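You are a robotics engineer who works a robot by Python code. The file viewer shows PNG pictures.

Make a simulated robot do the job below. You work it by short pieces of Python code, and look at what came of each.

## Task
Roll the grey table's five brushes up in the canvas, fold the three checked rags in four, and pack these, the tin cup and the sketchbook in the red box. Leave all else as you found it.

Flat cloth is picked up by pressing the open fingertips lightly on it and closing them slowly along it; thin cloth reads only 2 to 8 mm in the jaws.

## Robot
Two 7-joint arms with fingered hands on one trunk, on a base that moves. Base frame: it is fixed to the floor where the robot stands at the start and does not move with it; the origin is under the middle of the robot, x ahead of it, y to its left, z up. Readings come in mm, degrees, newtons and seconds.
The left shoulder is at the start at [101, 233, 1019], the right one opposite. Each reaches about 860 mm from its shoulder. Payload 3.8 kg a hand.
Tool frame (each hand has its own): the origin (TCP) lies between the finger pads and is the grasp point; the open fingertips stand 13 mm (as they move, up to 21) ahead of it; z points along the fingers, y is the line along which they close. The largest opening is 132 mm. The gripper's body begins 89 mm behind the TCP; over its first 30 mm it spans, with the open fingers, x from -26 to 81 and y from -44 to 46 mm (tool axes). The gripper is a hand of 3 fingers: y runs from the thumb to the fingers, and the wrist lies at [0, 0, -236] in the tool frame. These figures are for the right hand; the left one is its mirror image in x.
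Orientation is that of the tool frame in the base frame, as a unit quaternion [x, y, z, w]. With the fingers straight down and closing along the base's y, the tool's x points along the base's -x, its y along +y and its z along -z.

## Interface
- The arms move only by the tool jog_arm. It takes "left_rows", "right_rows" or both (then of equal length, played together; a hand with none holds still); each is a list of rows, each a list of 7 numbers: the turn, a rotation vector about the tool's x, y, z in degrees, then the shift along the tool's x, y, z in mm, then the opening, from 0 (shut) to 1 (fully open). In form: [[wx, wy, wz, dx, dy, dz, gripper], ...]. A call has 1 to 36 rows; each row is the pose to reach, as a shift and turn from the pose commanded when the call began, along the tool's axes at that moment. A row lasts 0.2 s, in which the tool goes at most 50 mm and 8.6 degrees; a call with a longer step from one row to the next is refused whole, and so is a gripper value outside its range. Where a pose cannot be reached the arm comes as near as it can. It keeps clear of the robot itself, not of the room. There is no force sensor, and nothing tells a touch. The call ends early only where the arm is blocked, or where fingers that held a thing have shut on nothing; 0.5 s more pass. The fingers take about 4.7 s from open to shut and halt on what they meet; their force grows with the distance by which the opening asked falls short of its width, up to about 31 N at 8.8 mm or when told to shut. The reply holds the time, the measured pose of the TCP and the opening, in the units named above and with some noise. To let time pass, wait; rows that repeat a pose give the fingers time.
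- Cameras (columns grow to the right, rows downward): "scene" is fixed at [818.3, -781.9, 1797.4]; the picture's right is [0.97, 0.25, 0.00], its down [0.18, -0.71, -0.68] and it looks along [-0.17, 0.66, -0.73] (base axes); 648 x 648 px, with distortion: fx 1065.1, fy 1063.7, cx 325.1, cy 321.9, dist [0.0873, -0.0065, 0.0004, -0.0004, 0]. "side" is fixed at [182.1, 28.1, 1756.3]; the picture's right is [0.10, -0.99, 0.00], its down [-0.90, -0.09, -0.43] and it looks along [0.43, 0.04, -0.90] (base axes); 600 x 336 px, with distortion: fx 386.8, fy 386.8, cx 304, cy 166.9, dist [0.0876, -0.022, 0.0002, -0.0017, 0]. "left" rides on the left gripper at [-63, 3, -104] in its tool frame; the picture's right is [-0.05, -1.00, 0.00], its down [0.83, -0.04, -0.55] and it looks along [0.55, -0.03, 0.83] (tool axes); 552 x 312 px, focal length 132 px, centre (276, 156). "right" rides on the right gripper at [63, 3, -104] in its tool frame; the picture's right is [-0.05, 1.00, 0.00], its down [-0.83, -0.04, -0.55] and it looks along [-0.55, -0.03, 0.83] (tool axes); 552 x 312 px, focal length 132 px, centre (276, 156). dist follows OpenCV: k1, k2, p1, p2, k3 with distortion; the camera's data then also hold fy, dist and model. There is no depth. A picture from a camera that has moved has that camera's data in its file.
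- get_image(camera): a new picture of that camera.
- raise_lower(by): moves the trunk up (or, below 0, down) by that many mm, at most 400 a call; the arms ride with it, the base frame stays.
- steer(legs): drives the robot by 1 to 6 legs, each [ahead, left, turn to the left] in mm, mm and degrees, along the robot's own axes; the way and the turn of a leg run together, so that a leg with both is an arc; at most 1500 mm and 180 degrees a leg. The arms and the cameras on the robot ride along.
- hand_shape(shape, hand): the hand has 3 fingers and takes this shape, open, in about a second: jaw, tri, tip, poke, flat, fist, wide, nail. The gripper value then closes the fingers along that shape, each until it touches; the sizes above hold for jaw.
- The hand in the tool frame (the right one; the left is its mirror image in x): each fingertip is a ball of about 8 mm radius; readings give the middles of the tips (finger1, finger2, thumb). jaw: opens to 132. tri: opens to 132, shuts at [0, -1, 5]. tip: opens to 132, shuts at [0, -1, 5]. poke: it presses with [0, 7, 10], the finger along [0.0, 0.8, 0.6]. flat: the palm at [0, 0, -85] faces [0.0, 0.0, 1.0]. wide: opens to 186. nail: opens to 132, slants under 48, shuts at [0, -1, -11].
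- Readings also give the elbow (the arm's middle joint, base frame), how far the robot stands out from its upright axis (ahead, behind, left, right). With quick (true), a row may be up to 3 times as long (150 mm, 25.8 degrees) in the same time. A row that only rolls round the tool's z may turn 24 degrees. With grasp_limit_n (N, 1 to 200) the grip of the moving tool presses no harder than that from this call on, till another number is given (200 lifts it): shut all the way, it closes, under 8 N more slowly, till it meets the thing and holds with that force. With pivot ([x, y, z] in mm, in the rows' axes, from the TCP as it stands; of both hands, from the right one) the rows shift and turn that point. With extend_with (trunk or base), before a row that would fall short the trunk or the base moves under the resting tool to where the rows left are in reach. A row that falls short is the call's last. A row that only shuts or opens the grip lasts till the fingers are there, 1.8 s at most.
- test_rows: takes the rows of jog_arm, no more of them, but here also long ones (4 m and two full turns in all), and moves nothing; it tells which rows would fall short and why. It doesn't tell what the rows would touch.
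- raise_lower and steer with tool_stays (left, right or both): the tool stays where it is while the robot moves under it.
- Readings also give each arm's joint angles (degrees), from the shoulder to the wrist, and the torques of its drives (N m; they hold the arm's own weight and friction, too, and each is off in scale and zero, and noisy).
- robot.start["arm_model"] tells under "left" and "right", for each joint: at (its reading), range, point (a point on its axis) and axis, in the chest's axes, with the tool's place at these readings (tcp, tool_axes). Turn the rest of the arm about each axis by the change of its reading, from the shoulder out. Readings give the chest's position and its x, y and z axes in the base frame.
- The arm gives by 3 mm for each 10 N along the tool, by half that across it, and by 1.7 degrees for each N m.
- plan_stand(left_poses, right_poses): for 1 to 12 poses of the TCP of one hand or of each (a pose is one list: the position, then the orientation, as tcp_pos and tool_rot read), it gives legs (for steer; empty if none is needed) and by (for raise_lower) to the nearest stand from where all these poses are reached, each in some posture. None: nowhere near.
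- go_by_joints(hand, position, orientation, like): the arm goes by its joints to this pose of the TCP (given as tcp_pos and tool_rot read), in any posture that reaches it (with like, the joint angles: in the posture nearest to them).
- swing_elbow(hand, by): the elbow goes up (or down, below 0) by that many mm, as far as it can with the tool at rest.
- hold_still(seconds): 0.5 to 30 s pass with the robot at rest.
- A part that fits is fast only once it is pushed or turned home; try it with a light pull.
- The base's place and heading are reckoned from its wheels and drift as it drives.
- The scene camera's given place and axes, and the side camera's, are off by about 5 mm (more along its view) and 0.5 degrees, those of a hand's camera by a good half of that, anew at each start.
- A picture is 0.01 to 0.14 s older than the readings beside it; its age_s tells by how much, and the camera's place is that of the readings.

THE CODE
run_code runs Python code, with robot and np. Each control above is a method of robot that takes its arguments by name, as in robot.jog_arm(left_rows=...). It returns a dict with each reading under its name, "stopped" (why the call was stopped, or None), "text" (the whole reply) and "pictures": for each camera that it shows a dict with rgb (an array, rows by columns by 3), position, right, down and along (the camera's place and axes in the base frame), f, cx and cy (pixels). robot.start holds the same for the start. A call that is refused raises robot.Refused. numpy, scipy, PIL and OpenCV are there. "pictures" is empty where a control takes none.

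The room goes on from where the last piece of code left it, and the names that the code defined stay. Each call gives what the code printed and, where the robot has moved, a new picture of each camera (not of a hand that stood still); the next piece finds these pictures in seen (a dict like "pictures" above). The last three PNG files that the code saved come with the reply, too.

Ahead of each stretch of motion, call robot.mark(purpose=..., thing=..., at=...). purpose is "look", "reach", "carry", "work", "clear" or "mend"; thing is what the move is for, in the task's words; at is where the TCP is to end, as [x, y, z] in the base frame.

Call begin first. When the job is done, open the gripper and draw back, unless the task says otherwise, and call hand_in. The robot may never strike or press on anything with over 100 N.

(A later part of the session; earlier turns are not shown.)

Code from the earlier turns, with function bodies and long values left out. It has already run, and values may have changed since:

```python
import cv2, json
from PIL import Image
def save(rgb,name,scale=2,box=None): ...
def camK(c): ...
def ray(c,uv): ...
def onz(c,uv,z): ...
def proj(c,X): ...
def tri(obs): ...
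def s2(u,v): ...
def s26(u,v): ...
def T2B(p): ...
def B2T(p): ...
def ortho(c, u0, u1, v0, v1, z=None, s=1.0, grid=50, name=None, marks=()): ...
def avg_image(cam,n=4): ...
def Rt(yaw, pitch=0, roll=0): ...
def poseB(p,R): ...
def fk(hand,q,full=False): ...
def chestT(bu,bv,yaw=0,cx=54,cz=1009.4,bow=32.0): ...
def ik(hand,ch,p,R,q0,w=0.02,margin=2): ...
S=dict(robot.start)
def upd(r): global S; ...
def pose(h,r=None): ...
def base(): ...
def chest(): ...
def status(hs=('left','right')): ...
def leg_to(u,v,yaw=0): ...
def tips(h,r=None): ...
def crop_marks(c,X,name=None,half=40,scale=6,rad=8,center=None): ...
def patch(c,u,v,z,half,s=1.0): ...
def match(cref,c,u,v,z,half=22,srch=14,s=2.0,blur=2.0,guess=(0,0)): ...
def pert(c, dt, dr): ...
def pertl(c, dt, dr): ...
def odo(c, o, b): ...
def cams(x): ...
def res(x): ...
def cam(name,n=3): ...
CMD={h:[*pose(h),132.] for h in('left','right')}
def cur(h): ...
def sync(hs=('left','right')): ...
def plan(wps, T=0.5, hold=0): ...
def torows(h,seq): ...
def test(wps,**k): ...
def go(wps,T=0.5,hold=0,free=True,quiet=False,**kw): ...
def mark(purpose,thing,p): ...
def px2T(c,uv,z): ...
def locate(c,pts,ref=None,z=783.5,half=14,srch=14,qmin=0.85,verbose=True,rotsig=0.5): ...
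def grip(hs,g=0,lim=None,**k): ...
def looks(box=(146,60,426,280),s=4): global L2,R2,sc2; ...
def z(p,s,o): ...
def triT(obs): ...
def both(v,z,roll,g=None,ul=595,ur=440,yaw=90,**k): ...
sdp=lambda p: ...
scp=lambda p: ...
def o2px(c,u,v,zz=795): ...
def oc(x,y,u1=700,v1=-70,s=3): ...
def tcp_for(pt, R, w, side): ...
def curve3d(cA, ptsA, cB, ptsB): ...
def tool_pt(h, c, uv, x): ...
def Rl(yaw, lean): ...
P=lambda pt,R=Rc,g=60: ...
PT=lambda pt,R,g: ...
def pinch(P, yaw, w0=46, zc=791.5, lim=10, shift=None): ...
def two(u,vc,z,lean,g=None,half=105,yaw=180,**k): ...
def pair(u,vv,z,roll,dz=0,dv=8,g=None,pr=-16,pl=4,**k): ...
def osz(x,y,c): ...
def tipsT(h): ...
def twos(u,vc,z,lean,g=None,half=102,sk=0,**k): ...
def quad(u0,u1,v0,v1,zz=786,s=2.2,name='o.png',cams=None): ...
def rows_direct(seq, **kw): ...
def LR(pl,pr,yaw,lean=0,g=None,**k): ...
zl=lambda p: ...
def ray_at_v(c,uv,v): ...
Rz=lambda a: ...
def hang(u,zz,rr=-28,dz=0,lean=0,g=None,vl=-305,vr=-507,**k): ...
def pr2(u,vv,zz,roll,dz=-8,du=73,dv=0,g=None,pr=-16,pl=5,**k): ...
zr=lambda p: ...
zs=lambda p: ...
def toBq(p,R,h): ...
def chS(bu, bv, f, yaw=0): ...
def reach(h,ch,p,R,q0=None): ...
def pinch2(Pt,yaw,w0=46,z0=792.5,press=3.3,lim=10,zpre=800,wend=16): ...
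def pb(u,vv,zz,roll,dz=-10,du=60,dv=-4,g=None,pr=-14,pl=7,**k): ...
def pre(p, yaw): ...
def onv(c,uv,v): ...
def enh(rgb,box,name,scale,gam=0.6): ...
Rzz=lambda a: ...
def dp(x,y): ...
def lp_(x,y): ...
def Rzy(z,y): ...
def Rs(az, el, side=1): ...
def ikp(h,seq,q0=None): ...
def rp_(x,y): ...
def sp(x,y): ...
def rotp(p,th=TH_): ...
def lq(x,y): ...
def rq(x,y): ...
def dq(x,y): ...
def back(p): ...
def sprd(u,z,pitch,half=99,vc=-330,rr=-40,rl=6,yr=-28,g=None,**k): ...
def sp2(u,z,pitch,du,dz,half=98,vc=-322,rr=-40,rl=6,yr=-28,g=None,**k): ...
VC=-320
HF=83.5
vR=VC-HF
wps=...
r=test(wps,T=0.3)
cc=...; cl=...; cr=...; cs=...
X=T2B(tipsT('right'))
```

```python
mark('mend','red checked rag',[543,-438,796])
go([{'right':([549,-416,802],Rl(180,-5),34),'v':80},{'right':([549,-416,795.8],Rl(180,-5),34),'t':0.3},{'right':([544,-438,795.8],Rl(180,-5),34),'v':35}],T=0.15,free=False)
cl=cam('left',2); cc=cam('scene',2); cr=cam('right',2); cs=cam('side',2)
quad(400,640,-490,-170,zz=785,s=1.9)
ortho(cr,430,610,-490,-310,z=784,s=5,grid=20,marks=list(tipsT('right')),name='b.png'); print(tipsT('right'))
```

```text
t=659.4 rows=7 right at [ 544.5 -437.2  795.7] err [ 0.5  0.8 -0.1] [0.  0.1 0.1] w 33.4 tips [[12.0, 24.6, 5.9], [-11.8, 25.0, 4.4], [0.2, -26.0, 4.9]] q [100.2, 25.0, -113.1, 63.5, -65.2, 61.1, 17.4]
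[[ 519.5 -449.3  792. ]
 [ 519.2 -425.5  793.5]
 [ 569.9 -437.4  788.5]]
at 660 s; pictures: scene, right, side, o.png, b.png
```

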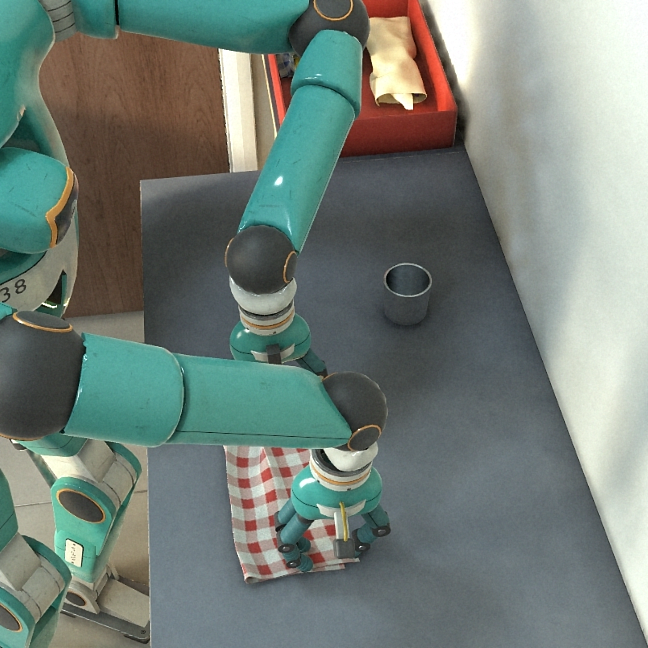

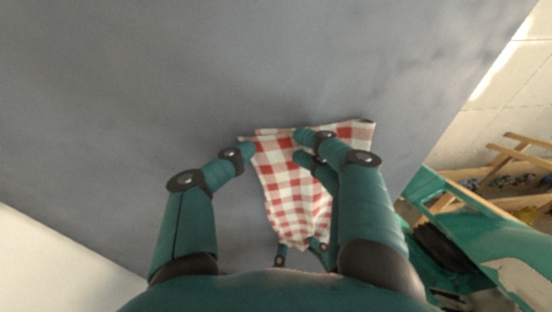

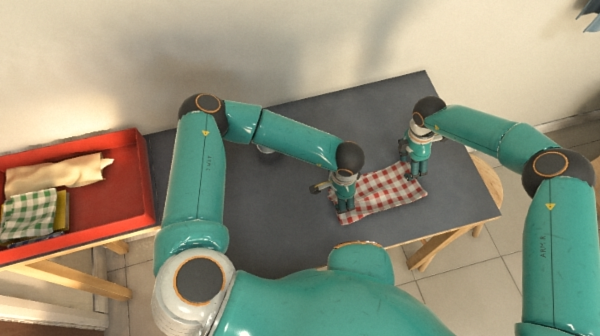

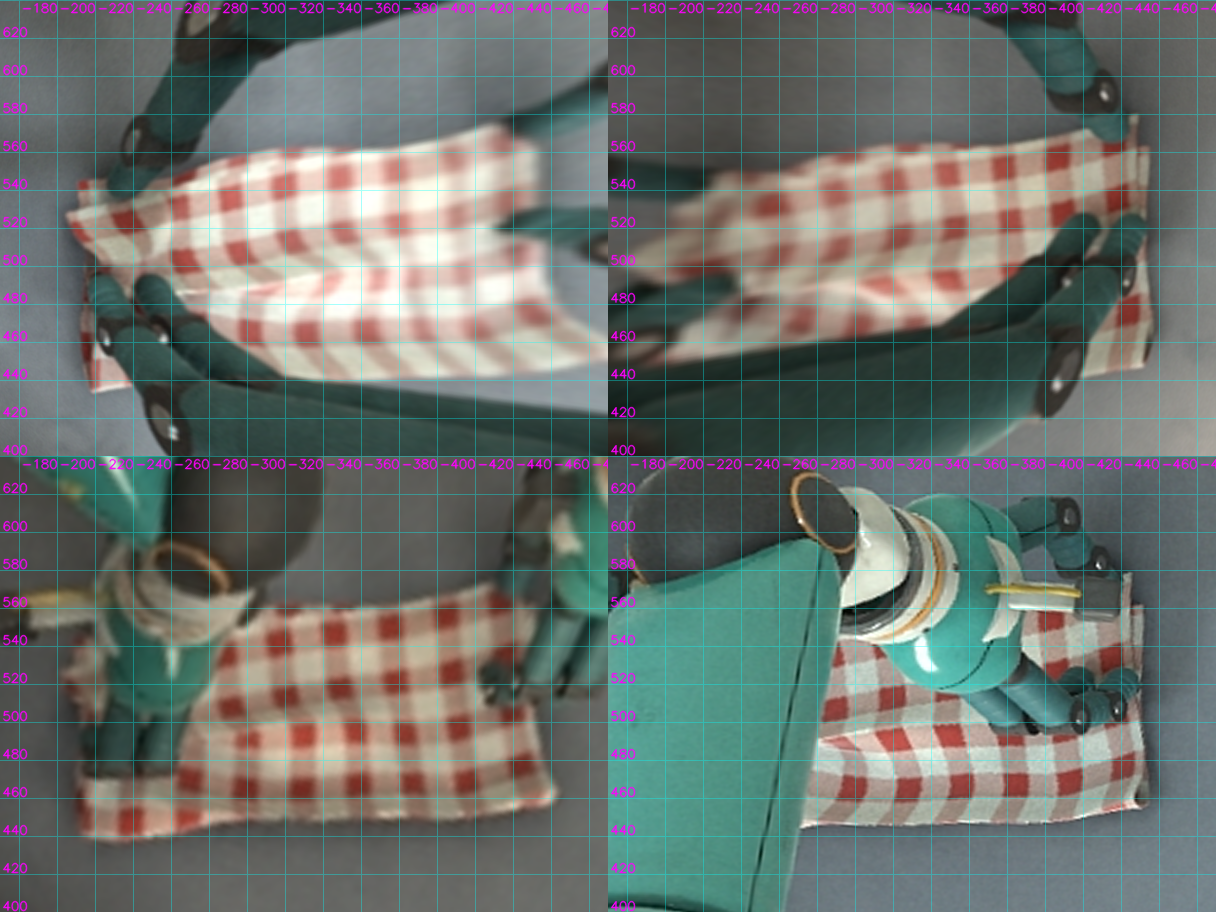

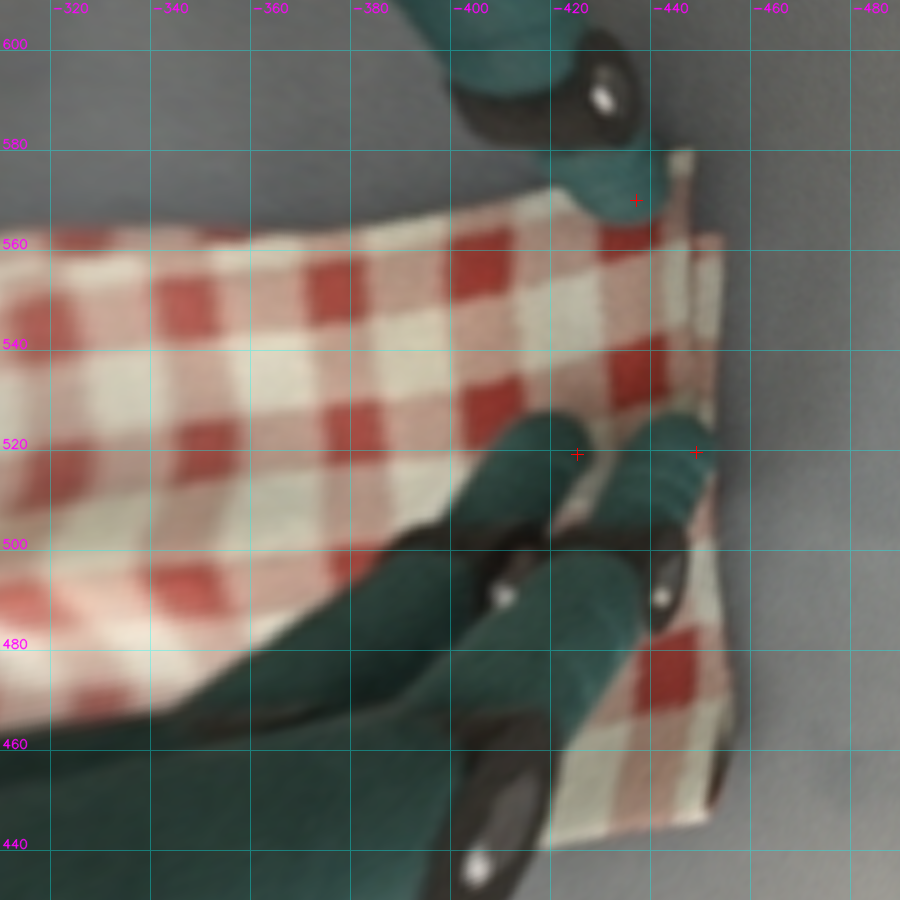

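```python
mark('mend','red checked rag',[530,-427,791])
go([{'right':([541,-436,804],Rl(182,-3),35),'v':60},{'right':([530,-427,802],Rl(183,-1.5),36),'left':([513.5,-230,794.4],Rl(182,1),29),'v':60},
    {'right':([530,-427,790.8],Rl(183,-1.5),36),'left':([513.5,-230,791],Rl(182,-2),29),'t':0.35}],T=0.15,free=False)
go([{'right':([530,-427,790.6],Rl(183,-3.5),16),'left':([508,-230,790.5],Rl(182,-3.5),16),'gv':20}],T=0.0,free=False)
go([{'right':([530,-427,790.8],Rl(183,-3.5),0),'left':([505,-230,790.8],Rl(182,-3.5),0),'gv':1e4}],T=0.0,free=False,grasp_limit_n=12)
cl=cam('left',2); cr=cam('right',2)
enh(cl['rgb'],(160,70,380,250),'a.png',5,0.9)
enh(cr['rgb'],(180,70,400,250),'b.png',5,0.9)
```

```text
t=661.1 rows=5 left at [ 512.1 -230.4  792.7] err [-1.4 -0.4  1.7] [-0.1  0.1 -0.1] w 26.8 tips [[-11.1, 18.8, 3.6], [11.9, 18.3, 3.9], [0.1, -17.1, 2.7]] q [82.3, 45.3, -88.9, 107.5, -101.9, 70.1, 115.8]
t=661.1 rows=5 right at [ 529.9 -426.8  793.7] err [-0.1  0.2  2.9] [-0.   0.2 -0.1] w 35.7 tips [[11.7, 27.0, 4.4], [-11.8, 25.7, 5.2], [0.2, -26.0, 4.9]] q [101.9, 28.4, -114.7, 73.9, -69.7, 54.5, 22.1]
t=662.7 rows=5 left at [ 507.7 -231.1  792.3] err [-0.3 -1.1  1.8] [-0.2  0.  -0.1] w 14.2 tips [[-11.7, 11.5, 3.8], [11.3, 12.2, 2.8], [-0.5, -8.8, 0.2]] q [82.0, 45.4, -88.4, 107.3, -100.8, 69.7, 115.1]
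t=662.7 rows=5 right at [ 529.8 -425.9  792.4] err [-0.2  1.1  1.8] [ 0.2 -0.2 -0. ] w 15.0 tips [[11.6, 11.4, 3.3], [-11.6, 11.7, 2.9], [0.2, -10.9, 1.8]] q [101.4, 27.5, -114.2, 71.9, -68.5, 56.5, 20.5]
t=663.5 rows=1 left at [ 505.1 -230.8  792.3] err [ 0.1 -0.8  1.5] [-0.2  0.  -0.1] w 9.9 tips [[-12.0, 9.2, 3.6], [12.2, 9.2, 4.1], [0.5, -7.7, 1.6]] q [81.9, 45.2, -88.4, 107.8, -101.1, 69.8, 115.8]
t=663.5 rows=1 right at [ 530.2 -425.5  792.5] err [0.2 1.5 1.7] [ 0.1 -0.3  0. ] w 10.8 tips [[11.4, 9.4, 3.3], [-11.9, 9.3, 3.6], [0.4, -8.8, 2.4]] q [101.4, 27.5, -114.2, 71.9, -68.5, 56.5, 20.5]
at 664 s; pictures: scene, right, left, side, a.png, b.png
```

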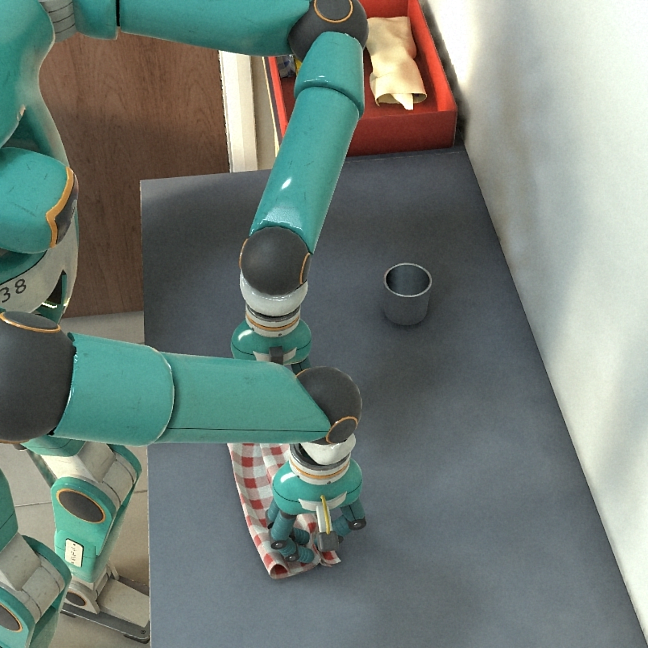

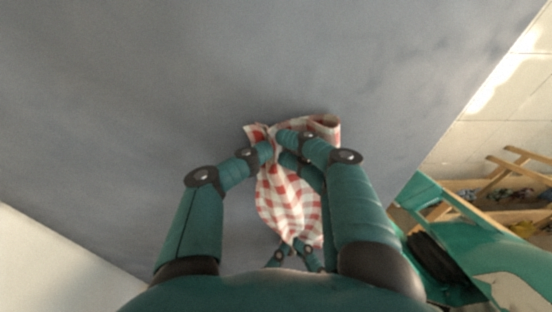

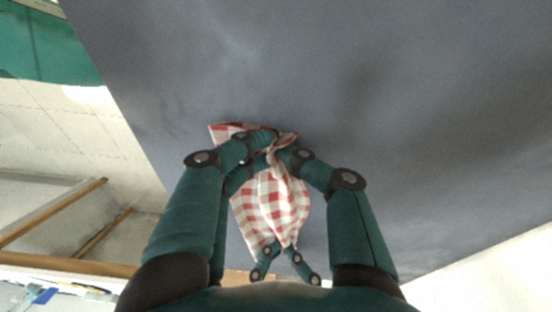

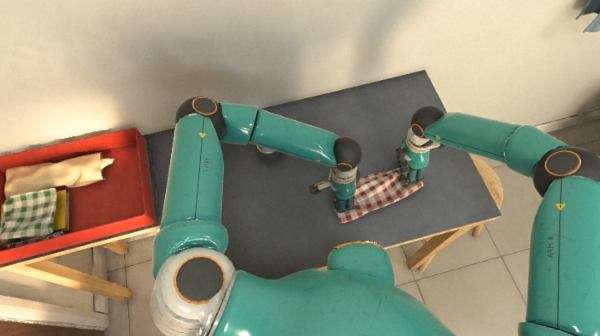

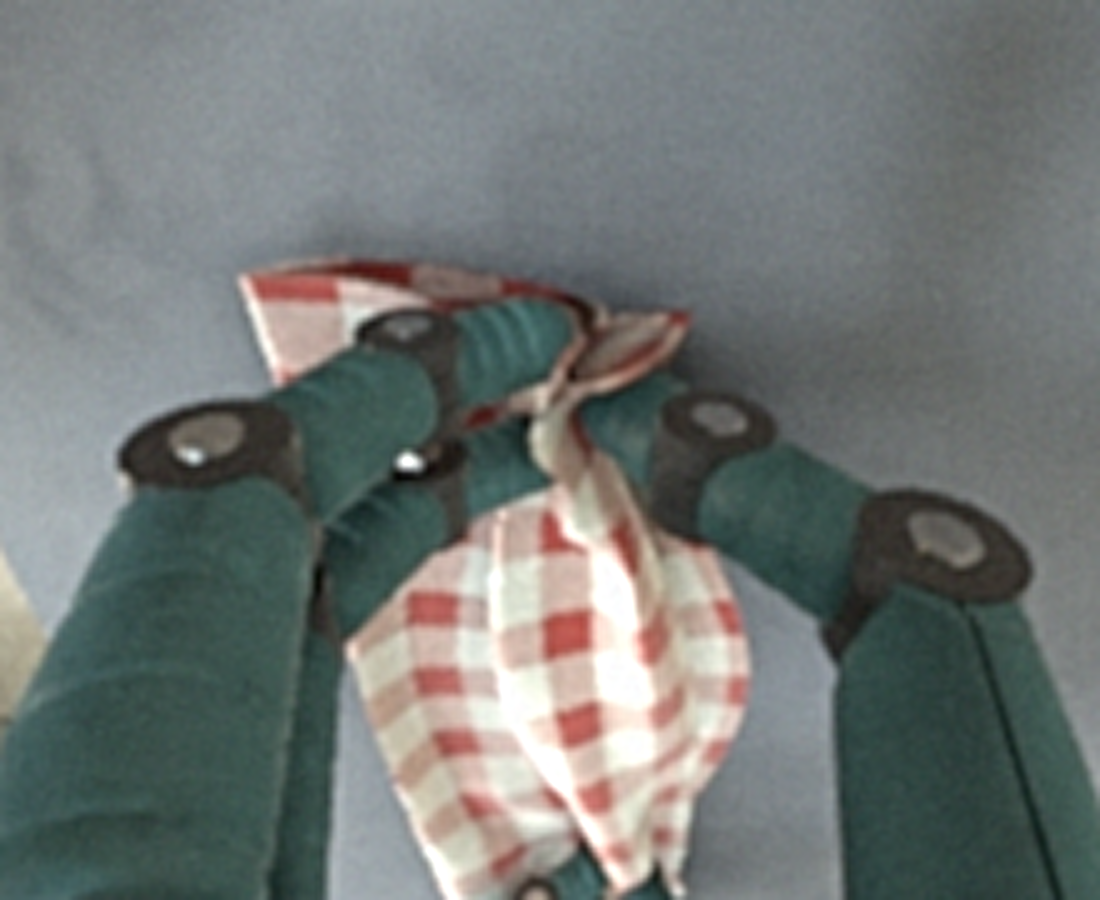

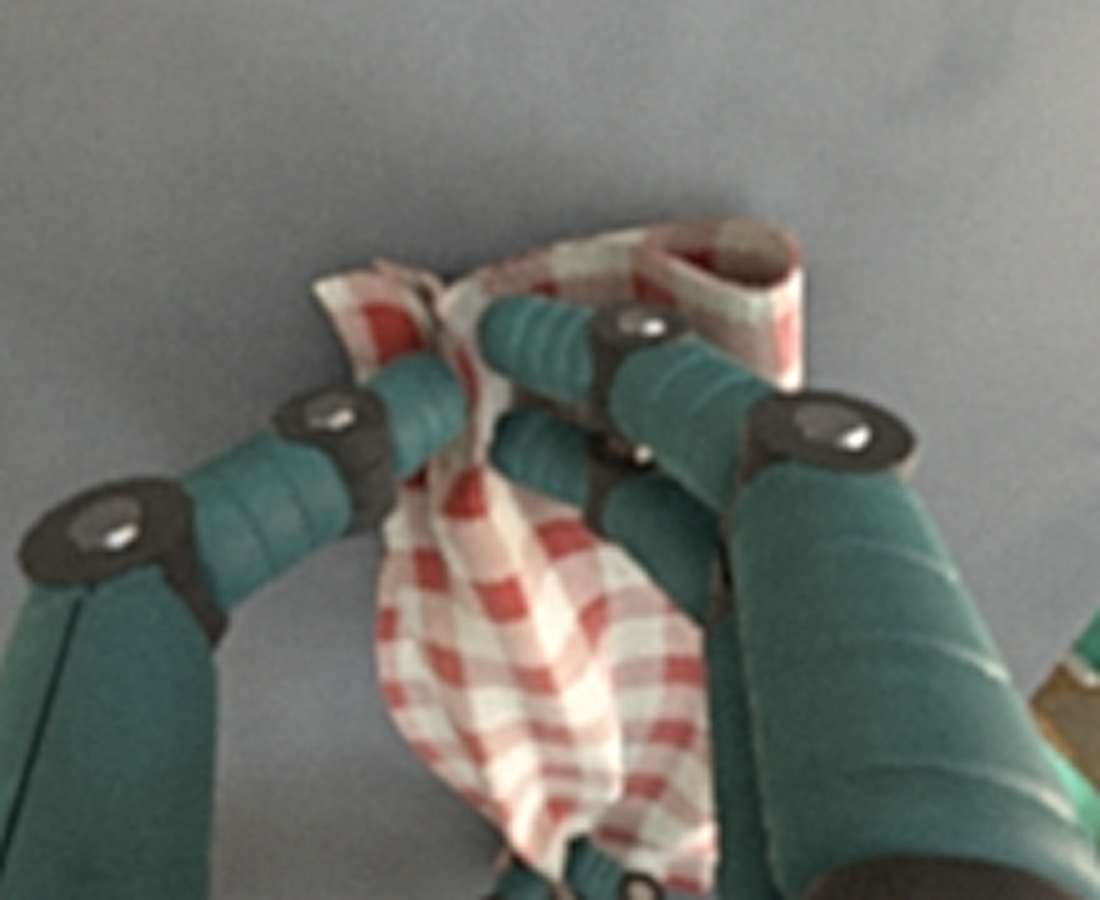

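```python
VC=-328; HF=100
wps=[{'left':([505,-230,802],Rl(182,-2),None),'right':([529,-426.5,802],Rl(183,-2),None),'v':30},
     {'left':([490,-229,850],Rl(182,-2),None),'right':([506,-427,850],Rl(182,-2),None),'v':90},
     twos(470,VC,893,-4,half=HF,v=100)]
r=test(wps,T=0.35)
if 'every row' in r['text']:
    mark('mend','red checked rag',[470,VC-HF,893])
    go(wps,T=0.35)
    cl=cam('left',1); cr=cam('right',1); cc=cam('scene',1); cs=cam('side',1)
    a_=cv2.resize(cl['rgb'][75:255,225:325],None,fx=6,fy=6,interpolation=cv2.INTER_CUBIC);b_=cv2.resize(cr['rgb'][75:255,225:325],None,fx=6,fy=6,interpolation=cv2.INTER_CUBIC)
    Image.fromarray(np.hstack([a_,b_])).save('a.png')
    enh(cc['rgb'],(190,440,330,590),'b.png',6,0.9)
    enh(cs['rgb'],(320,140,460,240),'c.png',8,0.8)
```

```text
10 rows: every row is in reach
left fingertips at the last pose, as now bent (base frame): [[513.0, -24.0, 896.0], [522.0, -46.0, 896.0], [533.0, -28.0, 895.0]]
right fingertips at the last pose, as now bent (base frame): [[592.0, -233.0, 891.0], [582.0, -211.0, 891.0], [604.0, -215.0, 890.0]]
t=666.0 rows=10 left at [ 469.5 -228.   892.8] err [-0.5  0.  -0.2] [ 0.3 -0.1  0.3] w 4.2 tips [[-12.0, 8.4, 4.1], [11.8, 8.5, 3.4], [0.0, -7.4, 2.5]] q [91.4, 48.6, -82.4, 118.6, -90.6, 77.5, 121.5]
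t=666.0 rows=10 right at [ 470.2 -427.4  893.4] err [0.2 0.6 0.4] [0.1 0.  0.3] w 6.3 tips [[11.1, 8.6, 3.5], [-11.6, 8.0, 3.7], [0.7, -8.2, 1.8]] q [115.1, 41.8, -115.5, 95.6, -66.7, 58.4, 30.5]
at 667 s; pictures: scene, right, left, side, a.png, b.png, c.png
```

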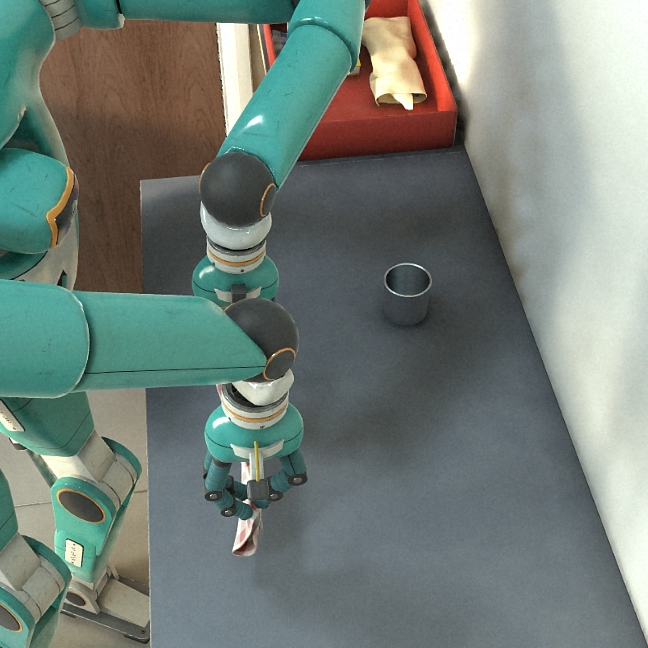

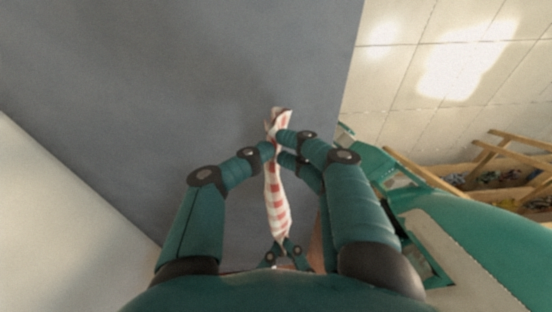

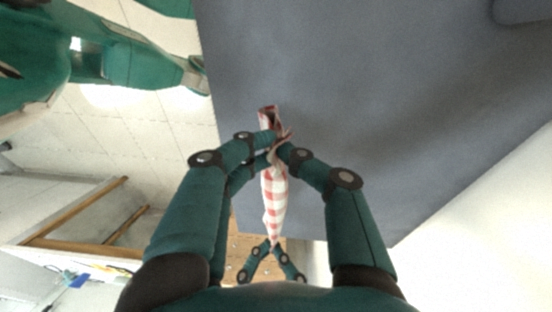

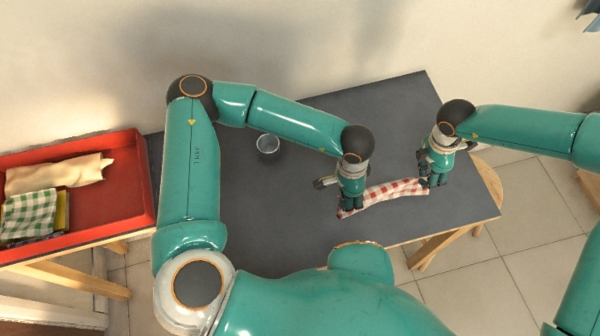

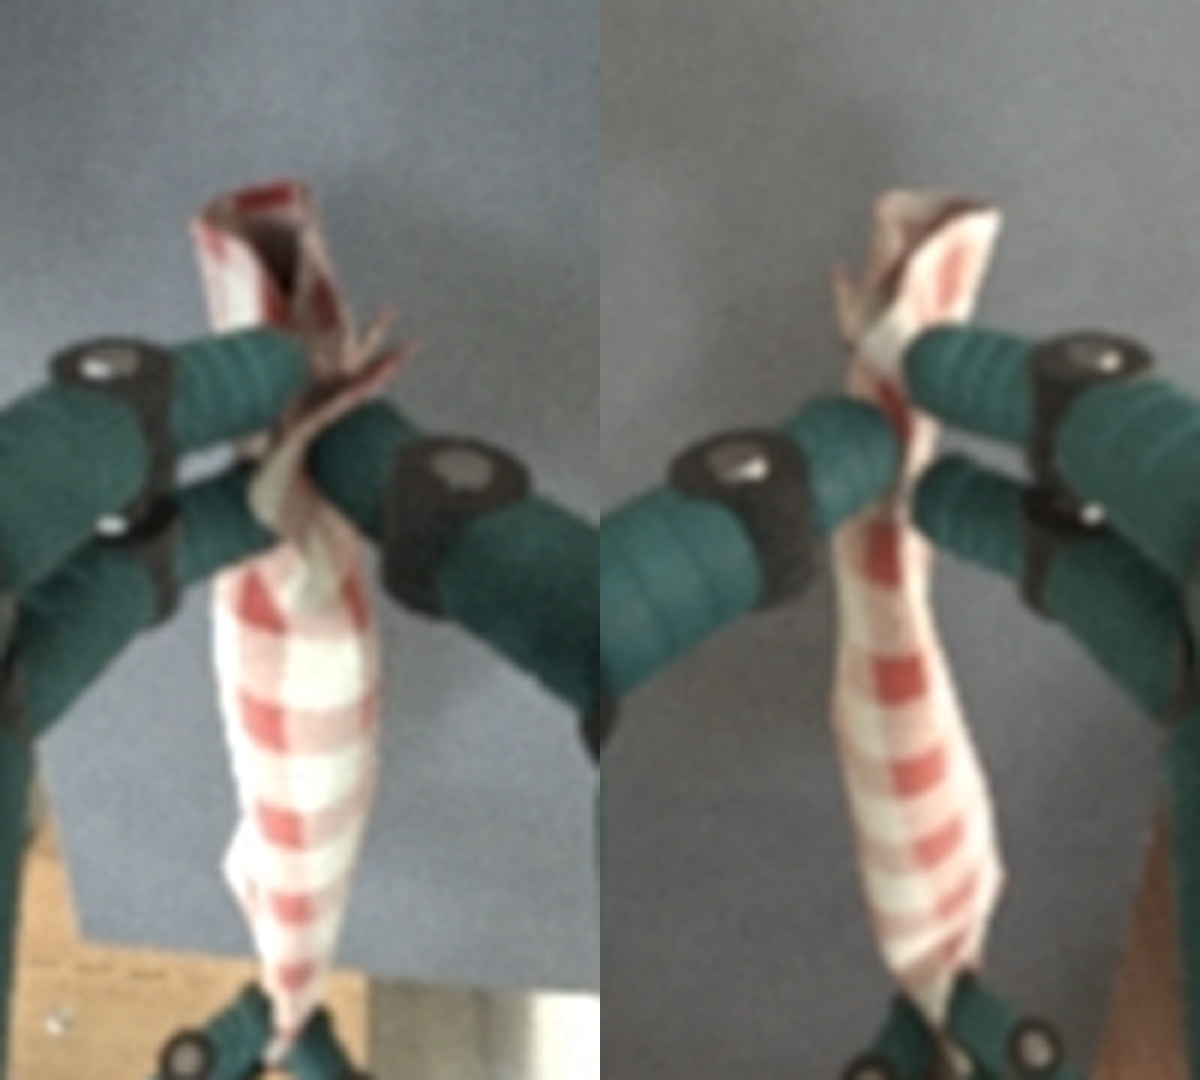

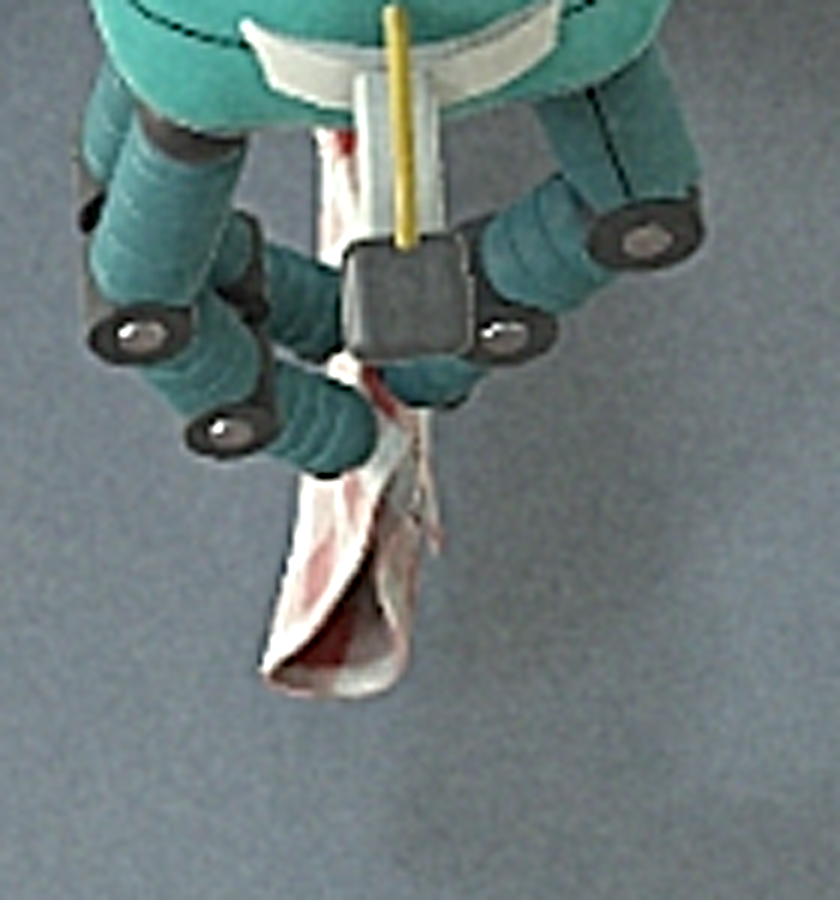

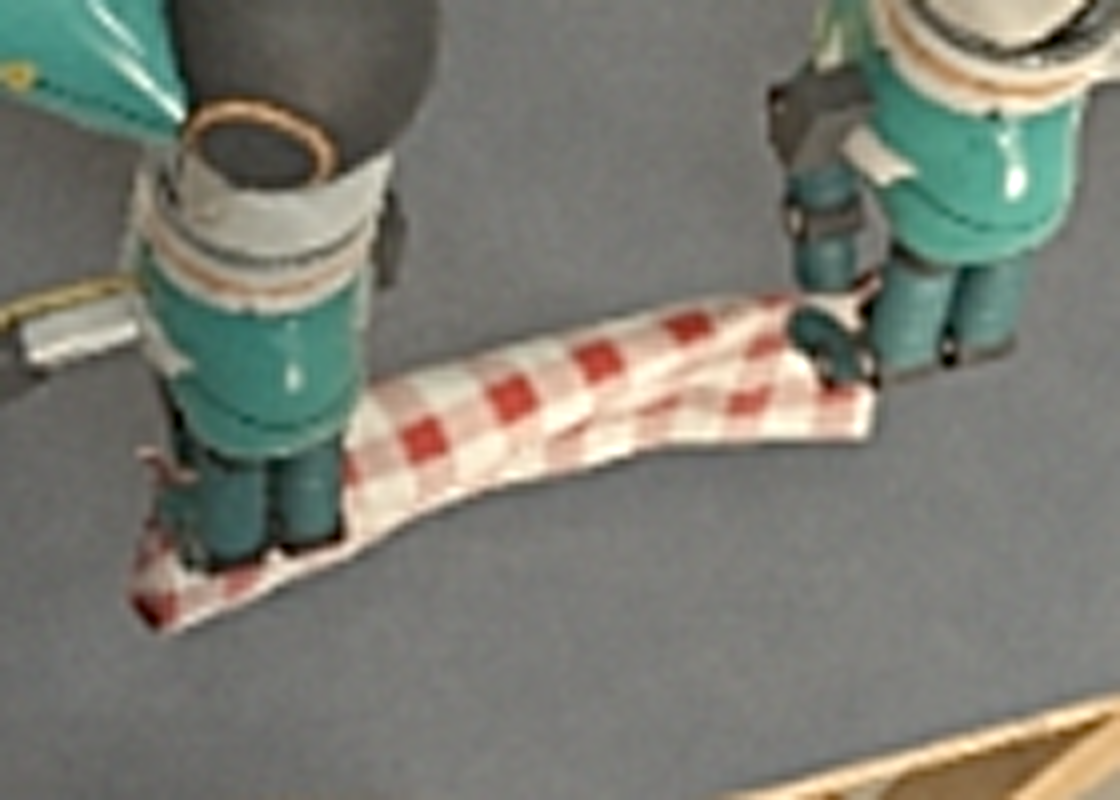

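```python
wps=[twos(476,VC,872,-6,half=HF,v=80),twos(508,VC,851,-8,half=HF,v=110),twos(548,VC,831,-3,half=HF,v=110),twos(574,VC,822,8,half=HF,v=90),twos(566,VC,808,8,half=HF,v=50),twos(557,VC,798.5,4,half=HF,v=40)]
r=test(wps,T=0.25)
if 'every row' in r['text']:
    mark('mend','red checked rag',[557,VC-HF,798])
    go(wps,T=0.25)
    cl=cam('left',1); cr=cam('right',1); cc=cam('scene',1); cs=cam('side',1)
    quad(440,640,-490,-170,zz=785,s=1.9)
    enh(cl['rgb'],(160,70,380,250),'a.png',5,0.9)
    enh(cr['rgb'],(180,70,400,250),'b.png',5,0.9)
```

```text
11 rows: every row is in reach
left fingertips at the last pose, as now bent (base frame): [[595.0, 9.0, 799.0], [604.0, -13.0, 799.0], [614.0, 4.0, 801.0]]
right fingertips at the last pose, as now bent (base frame): [[673.0, -200.0, 794.0], [665.0, -178.0, 794.0], [684.0, -183.0, 797.0]]
t=669.2 rows=11 left at [ 556.5 -228.   798.6] err [-0.5  0.   0.1] [0.  0.  0.1] w 3.8 tips [[-12.0, 8.4, 4.1], [11.8, 8.5, 3.4], [0.0, -7.4, 2.5]] q [84.3, 46.9, -90.2, 105.6, -105.1, 71.1, 112.7]
t=669.2 rows=11 right at [ 557.1 -427.4  798.8] err [0.1 0.6 0.3] [ 0.2 -0.2  0.2] w 6.5 tips [[11.1, 8.6, 3.5], [-11.6, 8.0, 3.7], [0.7, -8.2, 1.8]] q [103.2, 28.1, -116.2, 73.5, -70.3, 48.6, 25.4]
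at 669 s; pictures: scene, right, left, side, o.png, a.png, b.png
```

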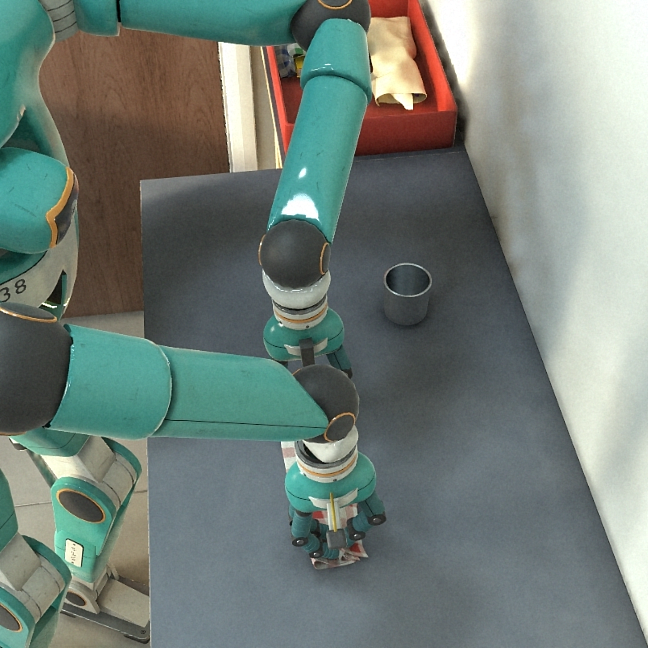

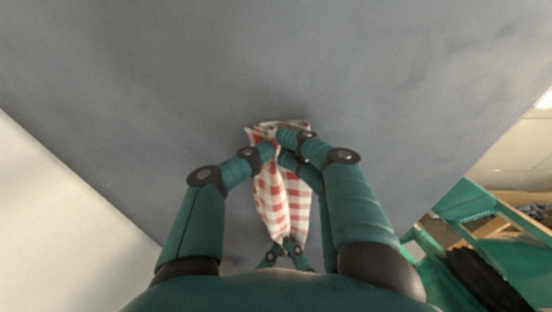

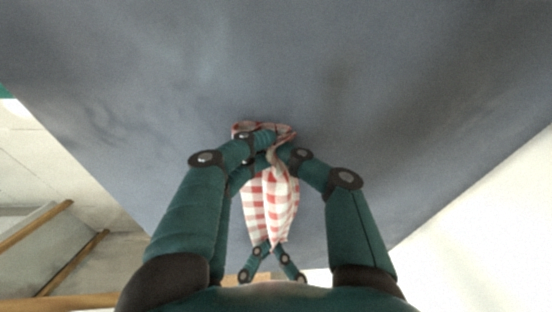

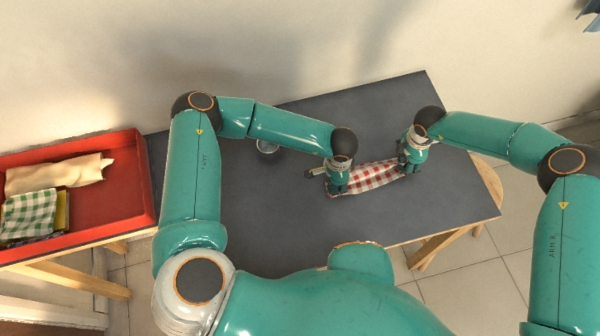

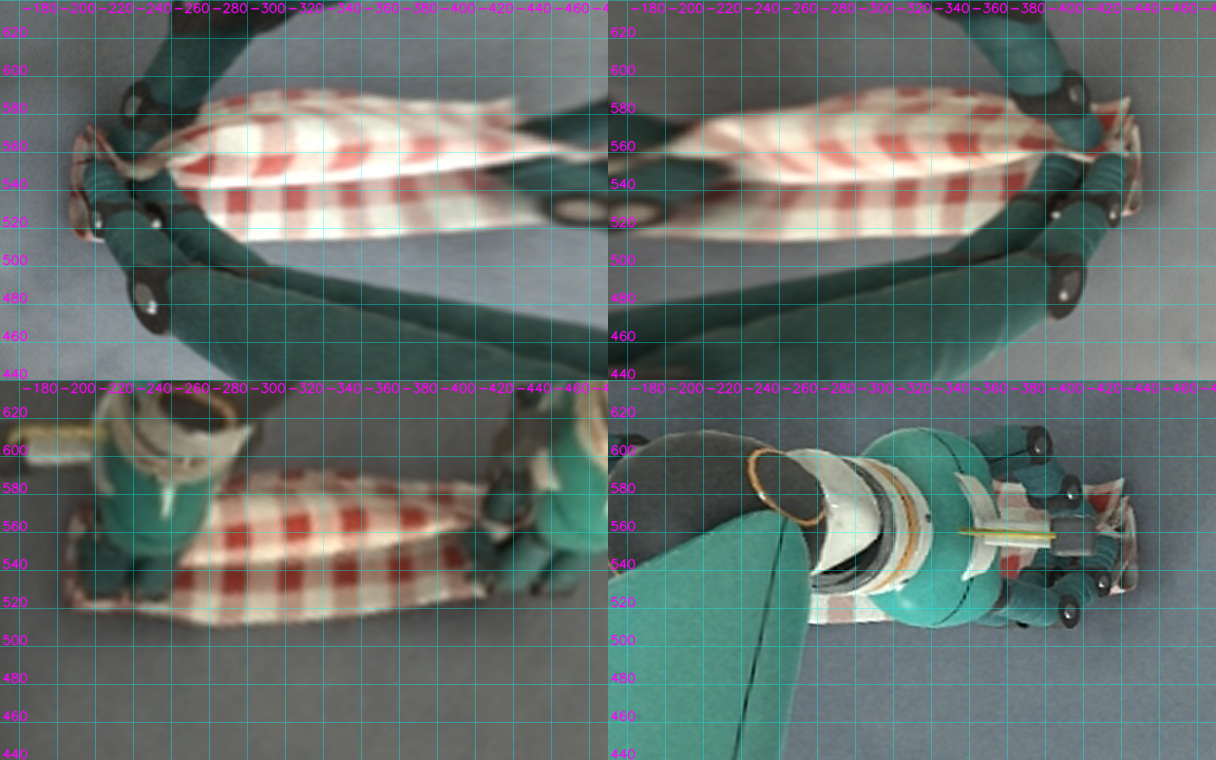

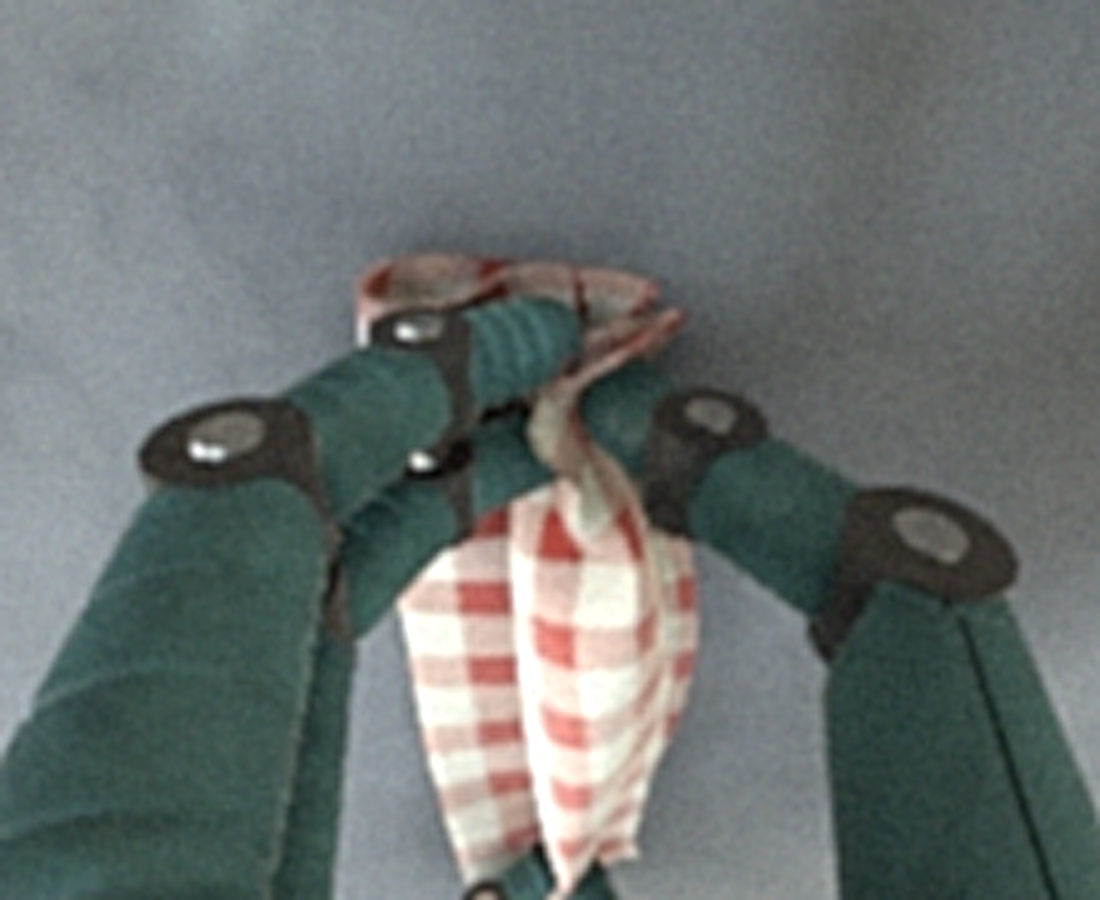

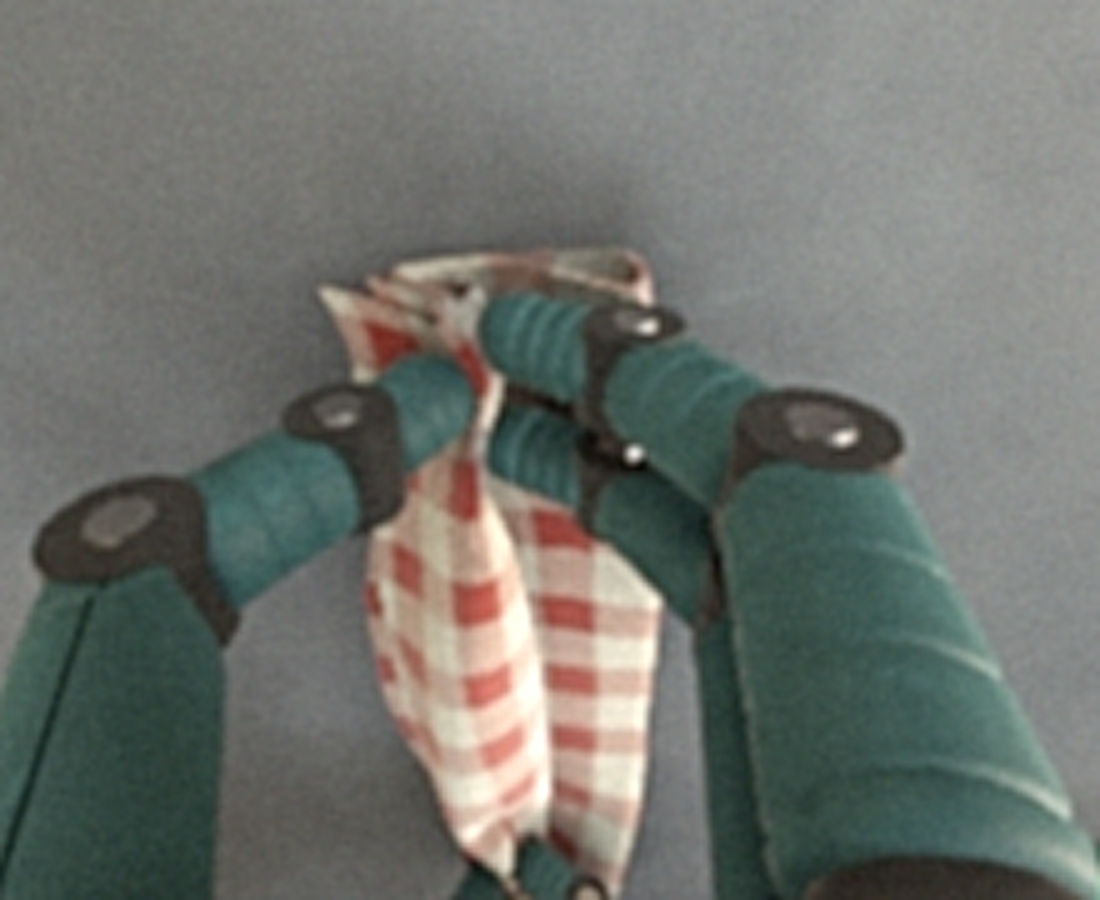

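```python
wps=[twos(570,VC,803,4,half=HF,v=50),twos(601,VC,801,2,half=HF,v=60),twos(603,VC,797,3,half=HF,v=30)]
w2_=[twos(611,VC,797.5,4,g=22,half=HF),twos(621,VC,799,4,g=42,half=HF),twos(619,VC,822,4,g=44,half=HF,v=80)]
r=test(wps+w2_,T=0.25)
if 'every row' in r['text']:
    mark('mend','red checked rag',[603,VC-HF,797])
    go(wps,T=0.2,free=False)
    for h in ('left','right'): CMD[h][2]=S[h+'_grip_width']
    mark('clear','red checked rag',[619,VC-HF,822])
    go(w2_,T=0.2)
    cl=cam('left',2); cr=cam('right',2); cc=cam('scene',2); cs=cam('side',2)
    quad(480,680,-490,-170,zz=785,s=1.9)
    enh(cl['rgb'],(140,70,380,260),'a.png',5,0.9)
    enh(cr['rgb'],(180,70,420,260),'b.png',5,0.9)
```

```text
15 rows: every row is in reach
left fingertips at the last pose, as now bent (base frame): [[652.0, 33.0, 822.0], [661.0, 10.0, 822.0], [672.0, 28.0, 824.0]]
right fingertips at the last pose, as now bent (base frame): [[731.0, -177.0, 817.0], [723.0, -155.0, 817.0], [742.0, -160.0, 820.0]]
t=670.8 rows=6 left at [ 602.5 -228.3  797.7] err [-0.5 -0.3  0.7] [-0.1  0.1  0. ] w 4.0 tips [[-12.0, 8.4, 4.1], [11.8, 8.5, 3.4], [0.0, -7.4, 2.5]] q [83.5, 48.3, -88.8, 97.5, -101.0, 69.6, 102.0]
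t=670.8 rows=6 right at [ 602.9 -428.   797.5] err [-0.1 -0.   0.5] [ 0.1  0.  -0.1] w 6.5 tips [[11.1, 8.6, 3.5], [-11.6, 8.0, 3.7], [0.7, -8.2, 1.8]] q [99.2, 19.7, -111.7, 53.8, -65.5, 56.8, 15.0]
t=673.2 rows=9 left at [ 619.3 -228.1  821.7] err [ 0.3 -0.1 -0.3] [-0.2  0.2  0. ] w 43.3 tips [[-12.1, 30.2, 5.3], [11.8, 30.0, 4.8], [0.2, -31.5, 4.2]] q [85.4, 50.2, -87.5, 97.3, -99.3, 71.4, 99.9]
t=673.2 rows=9 right at [ 619.  -427.7  821.4] err [-0.   0.3 -0.6] [-0.   0.1  0. ] w 42.6 tips [[13.2, 30.4, 5.7], [-12.3, 30.1, 5.1], [0.5, -30.0, 4.1]] q [100.9, 19.1, -110.2, 51.3, -64.7, 59.0, 13.6]
at 673 s; pictures: scene, right, left, side, o.png, a.png, b.png
```

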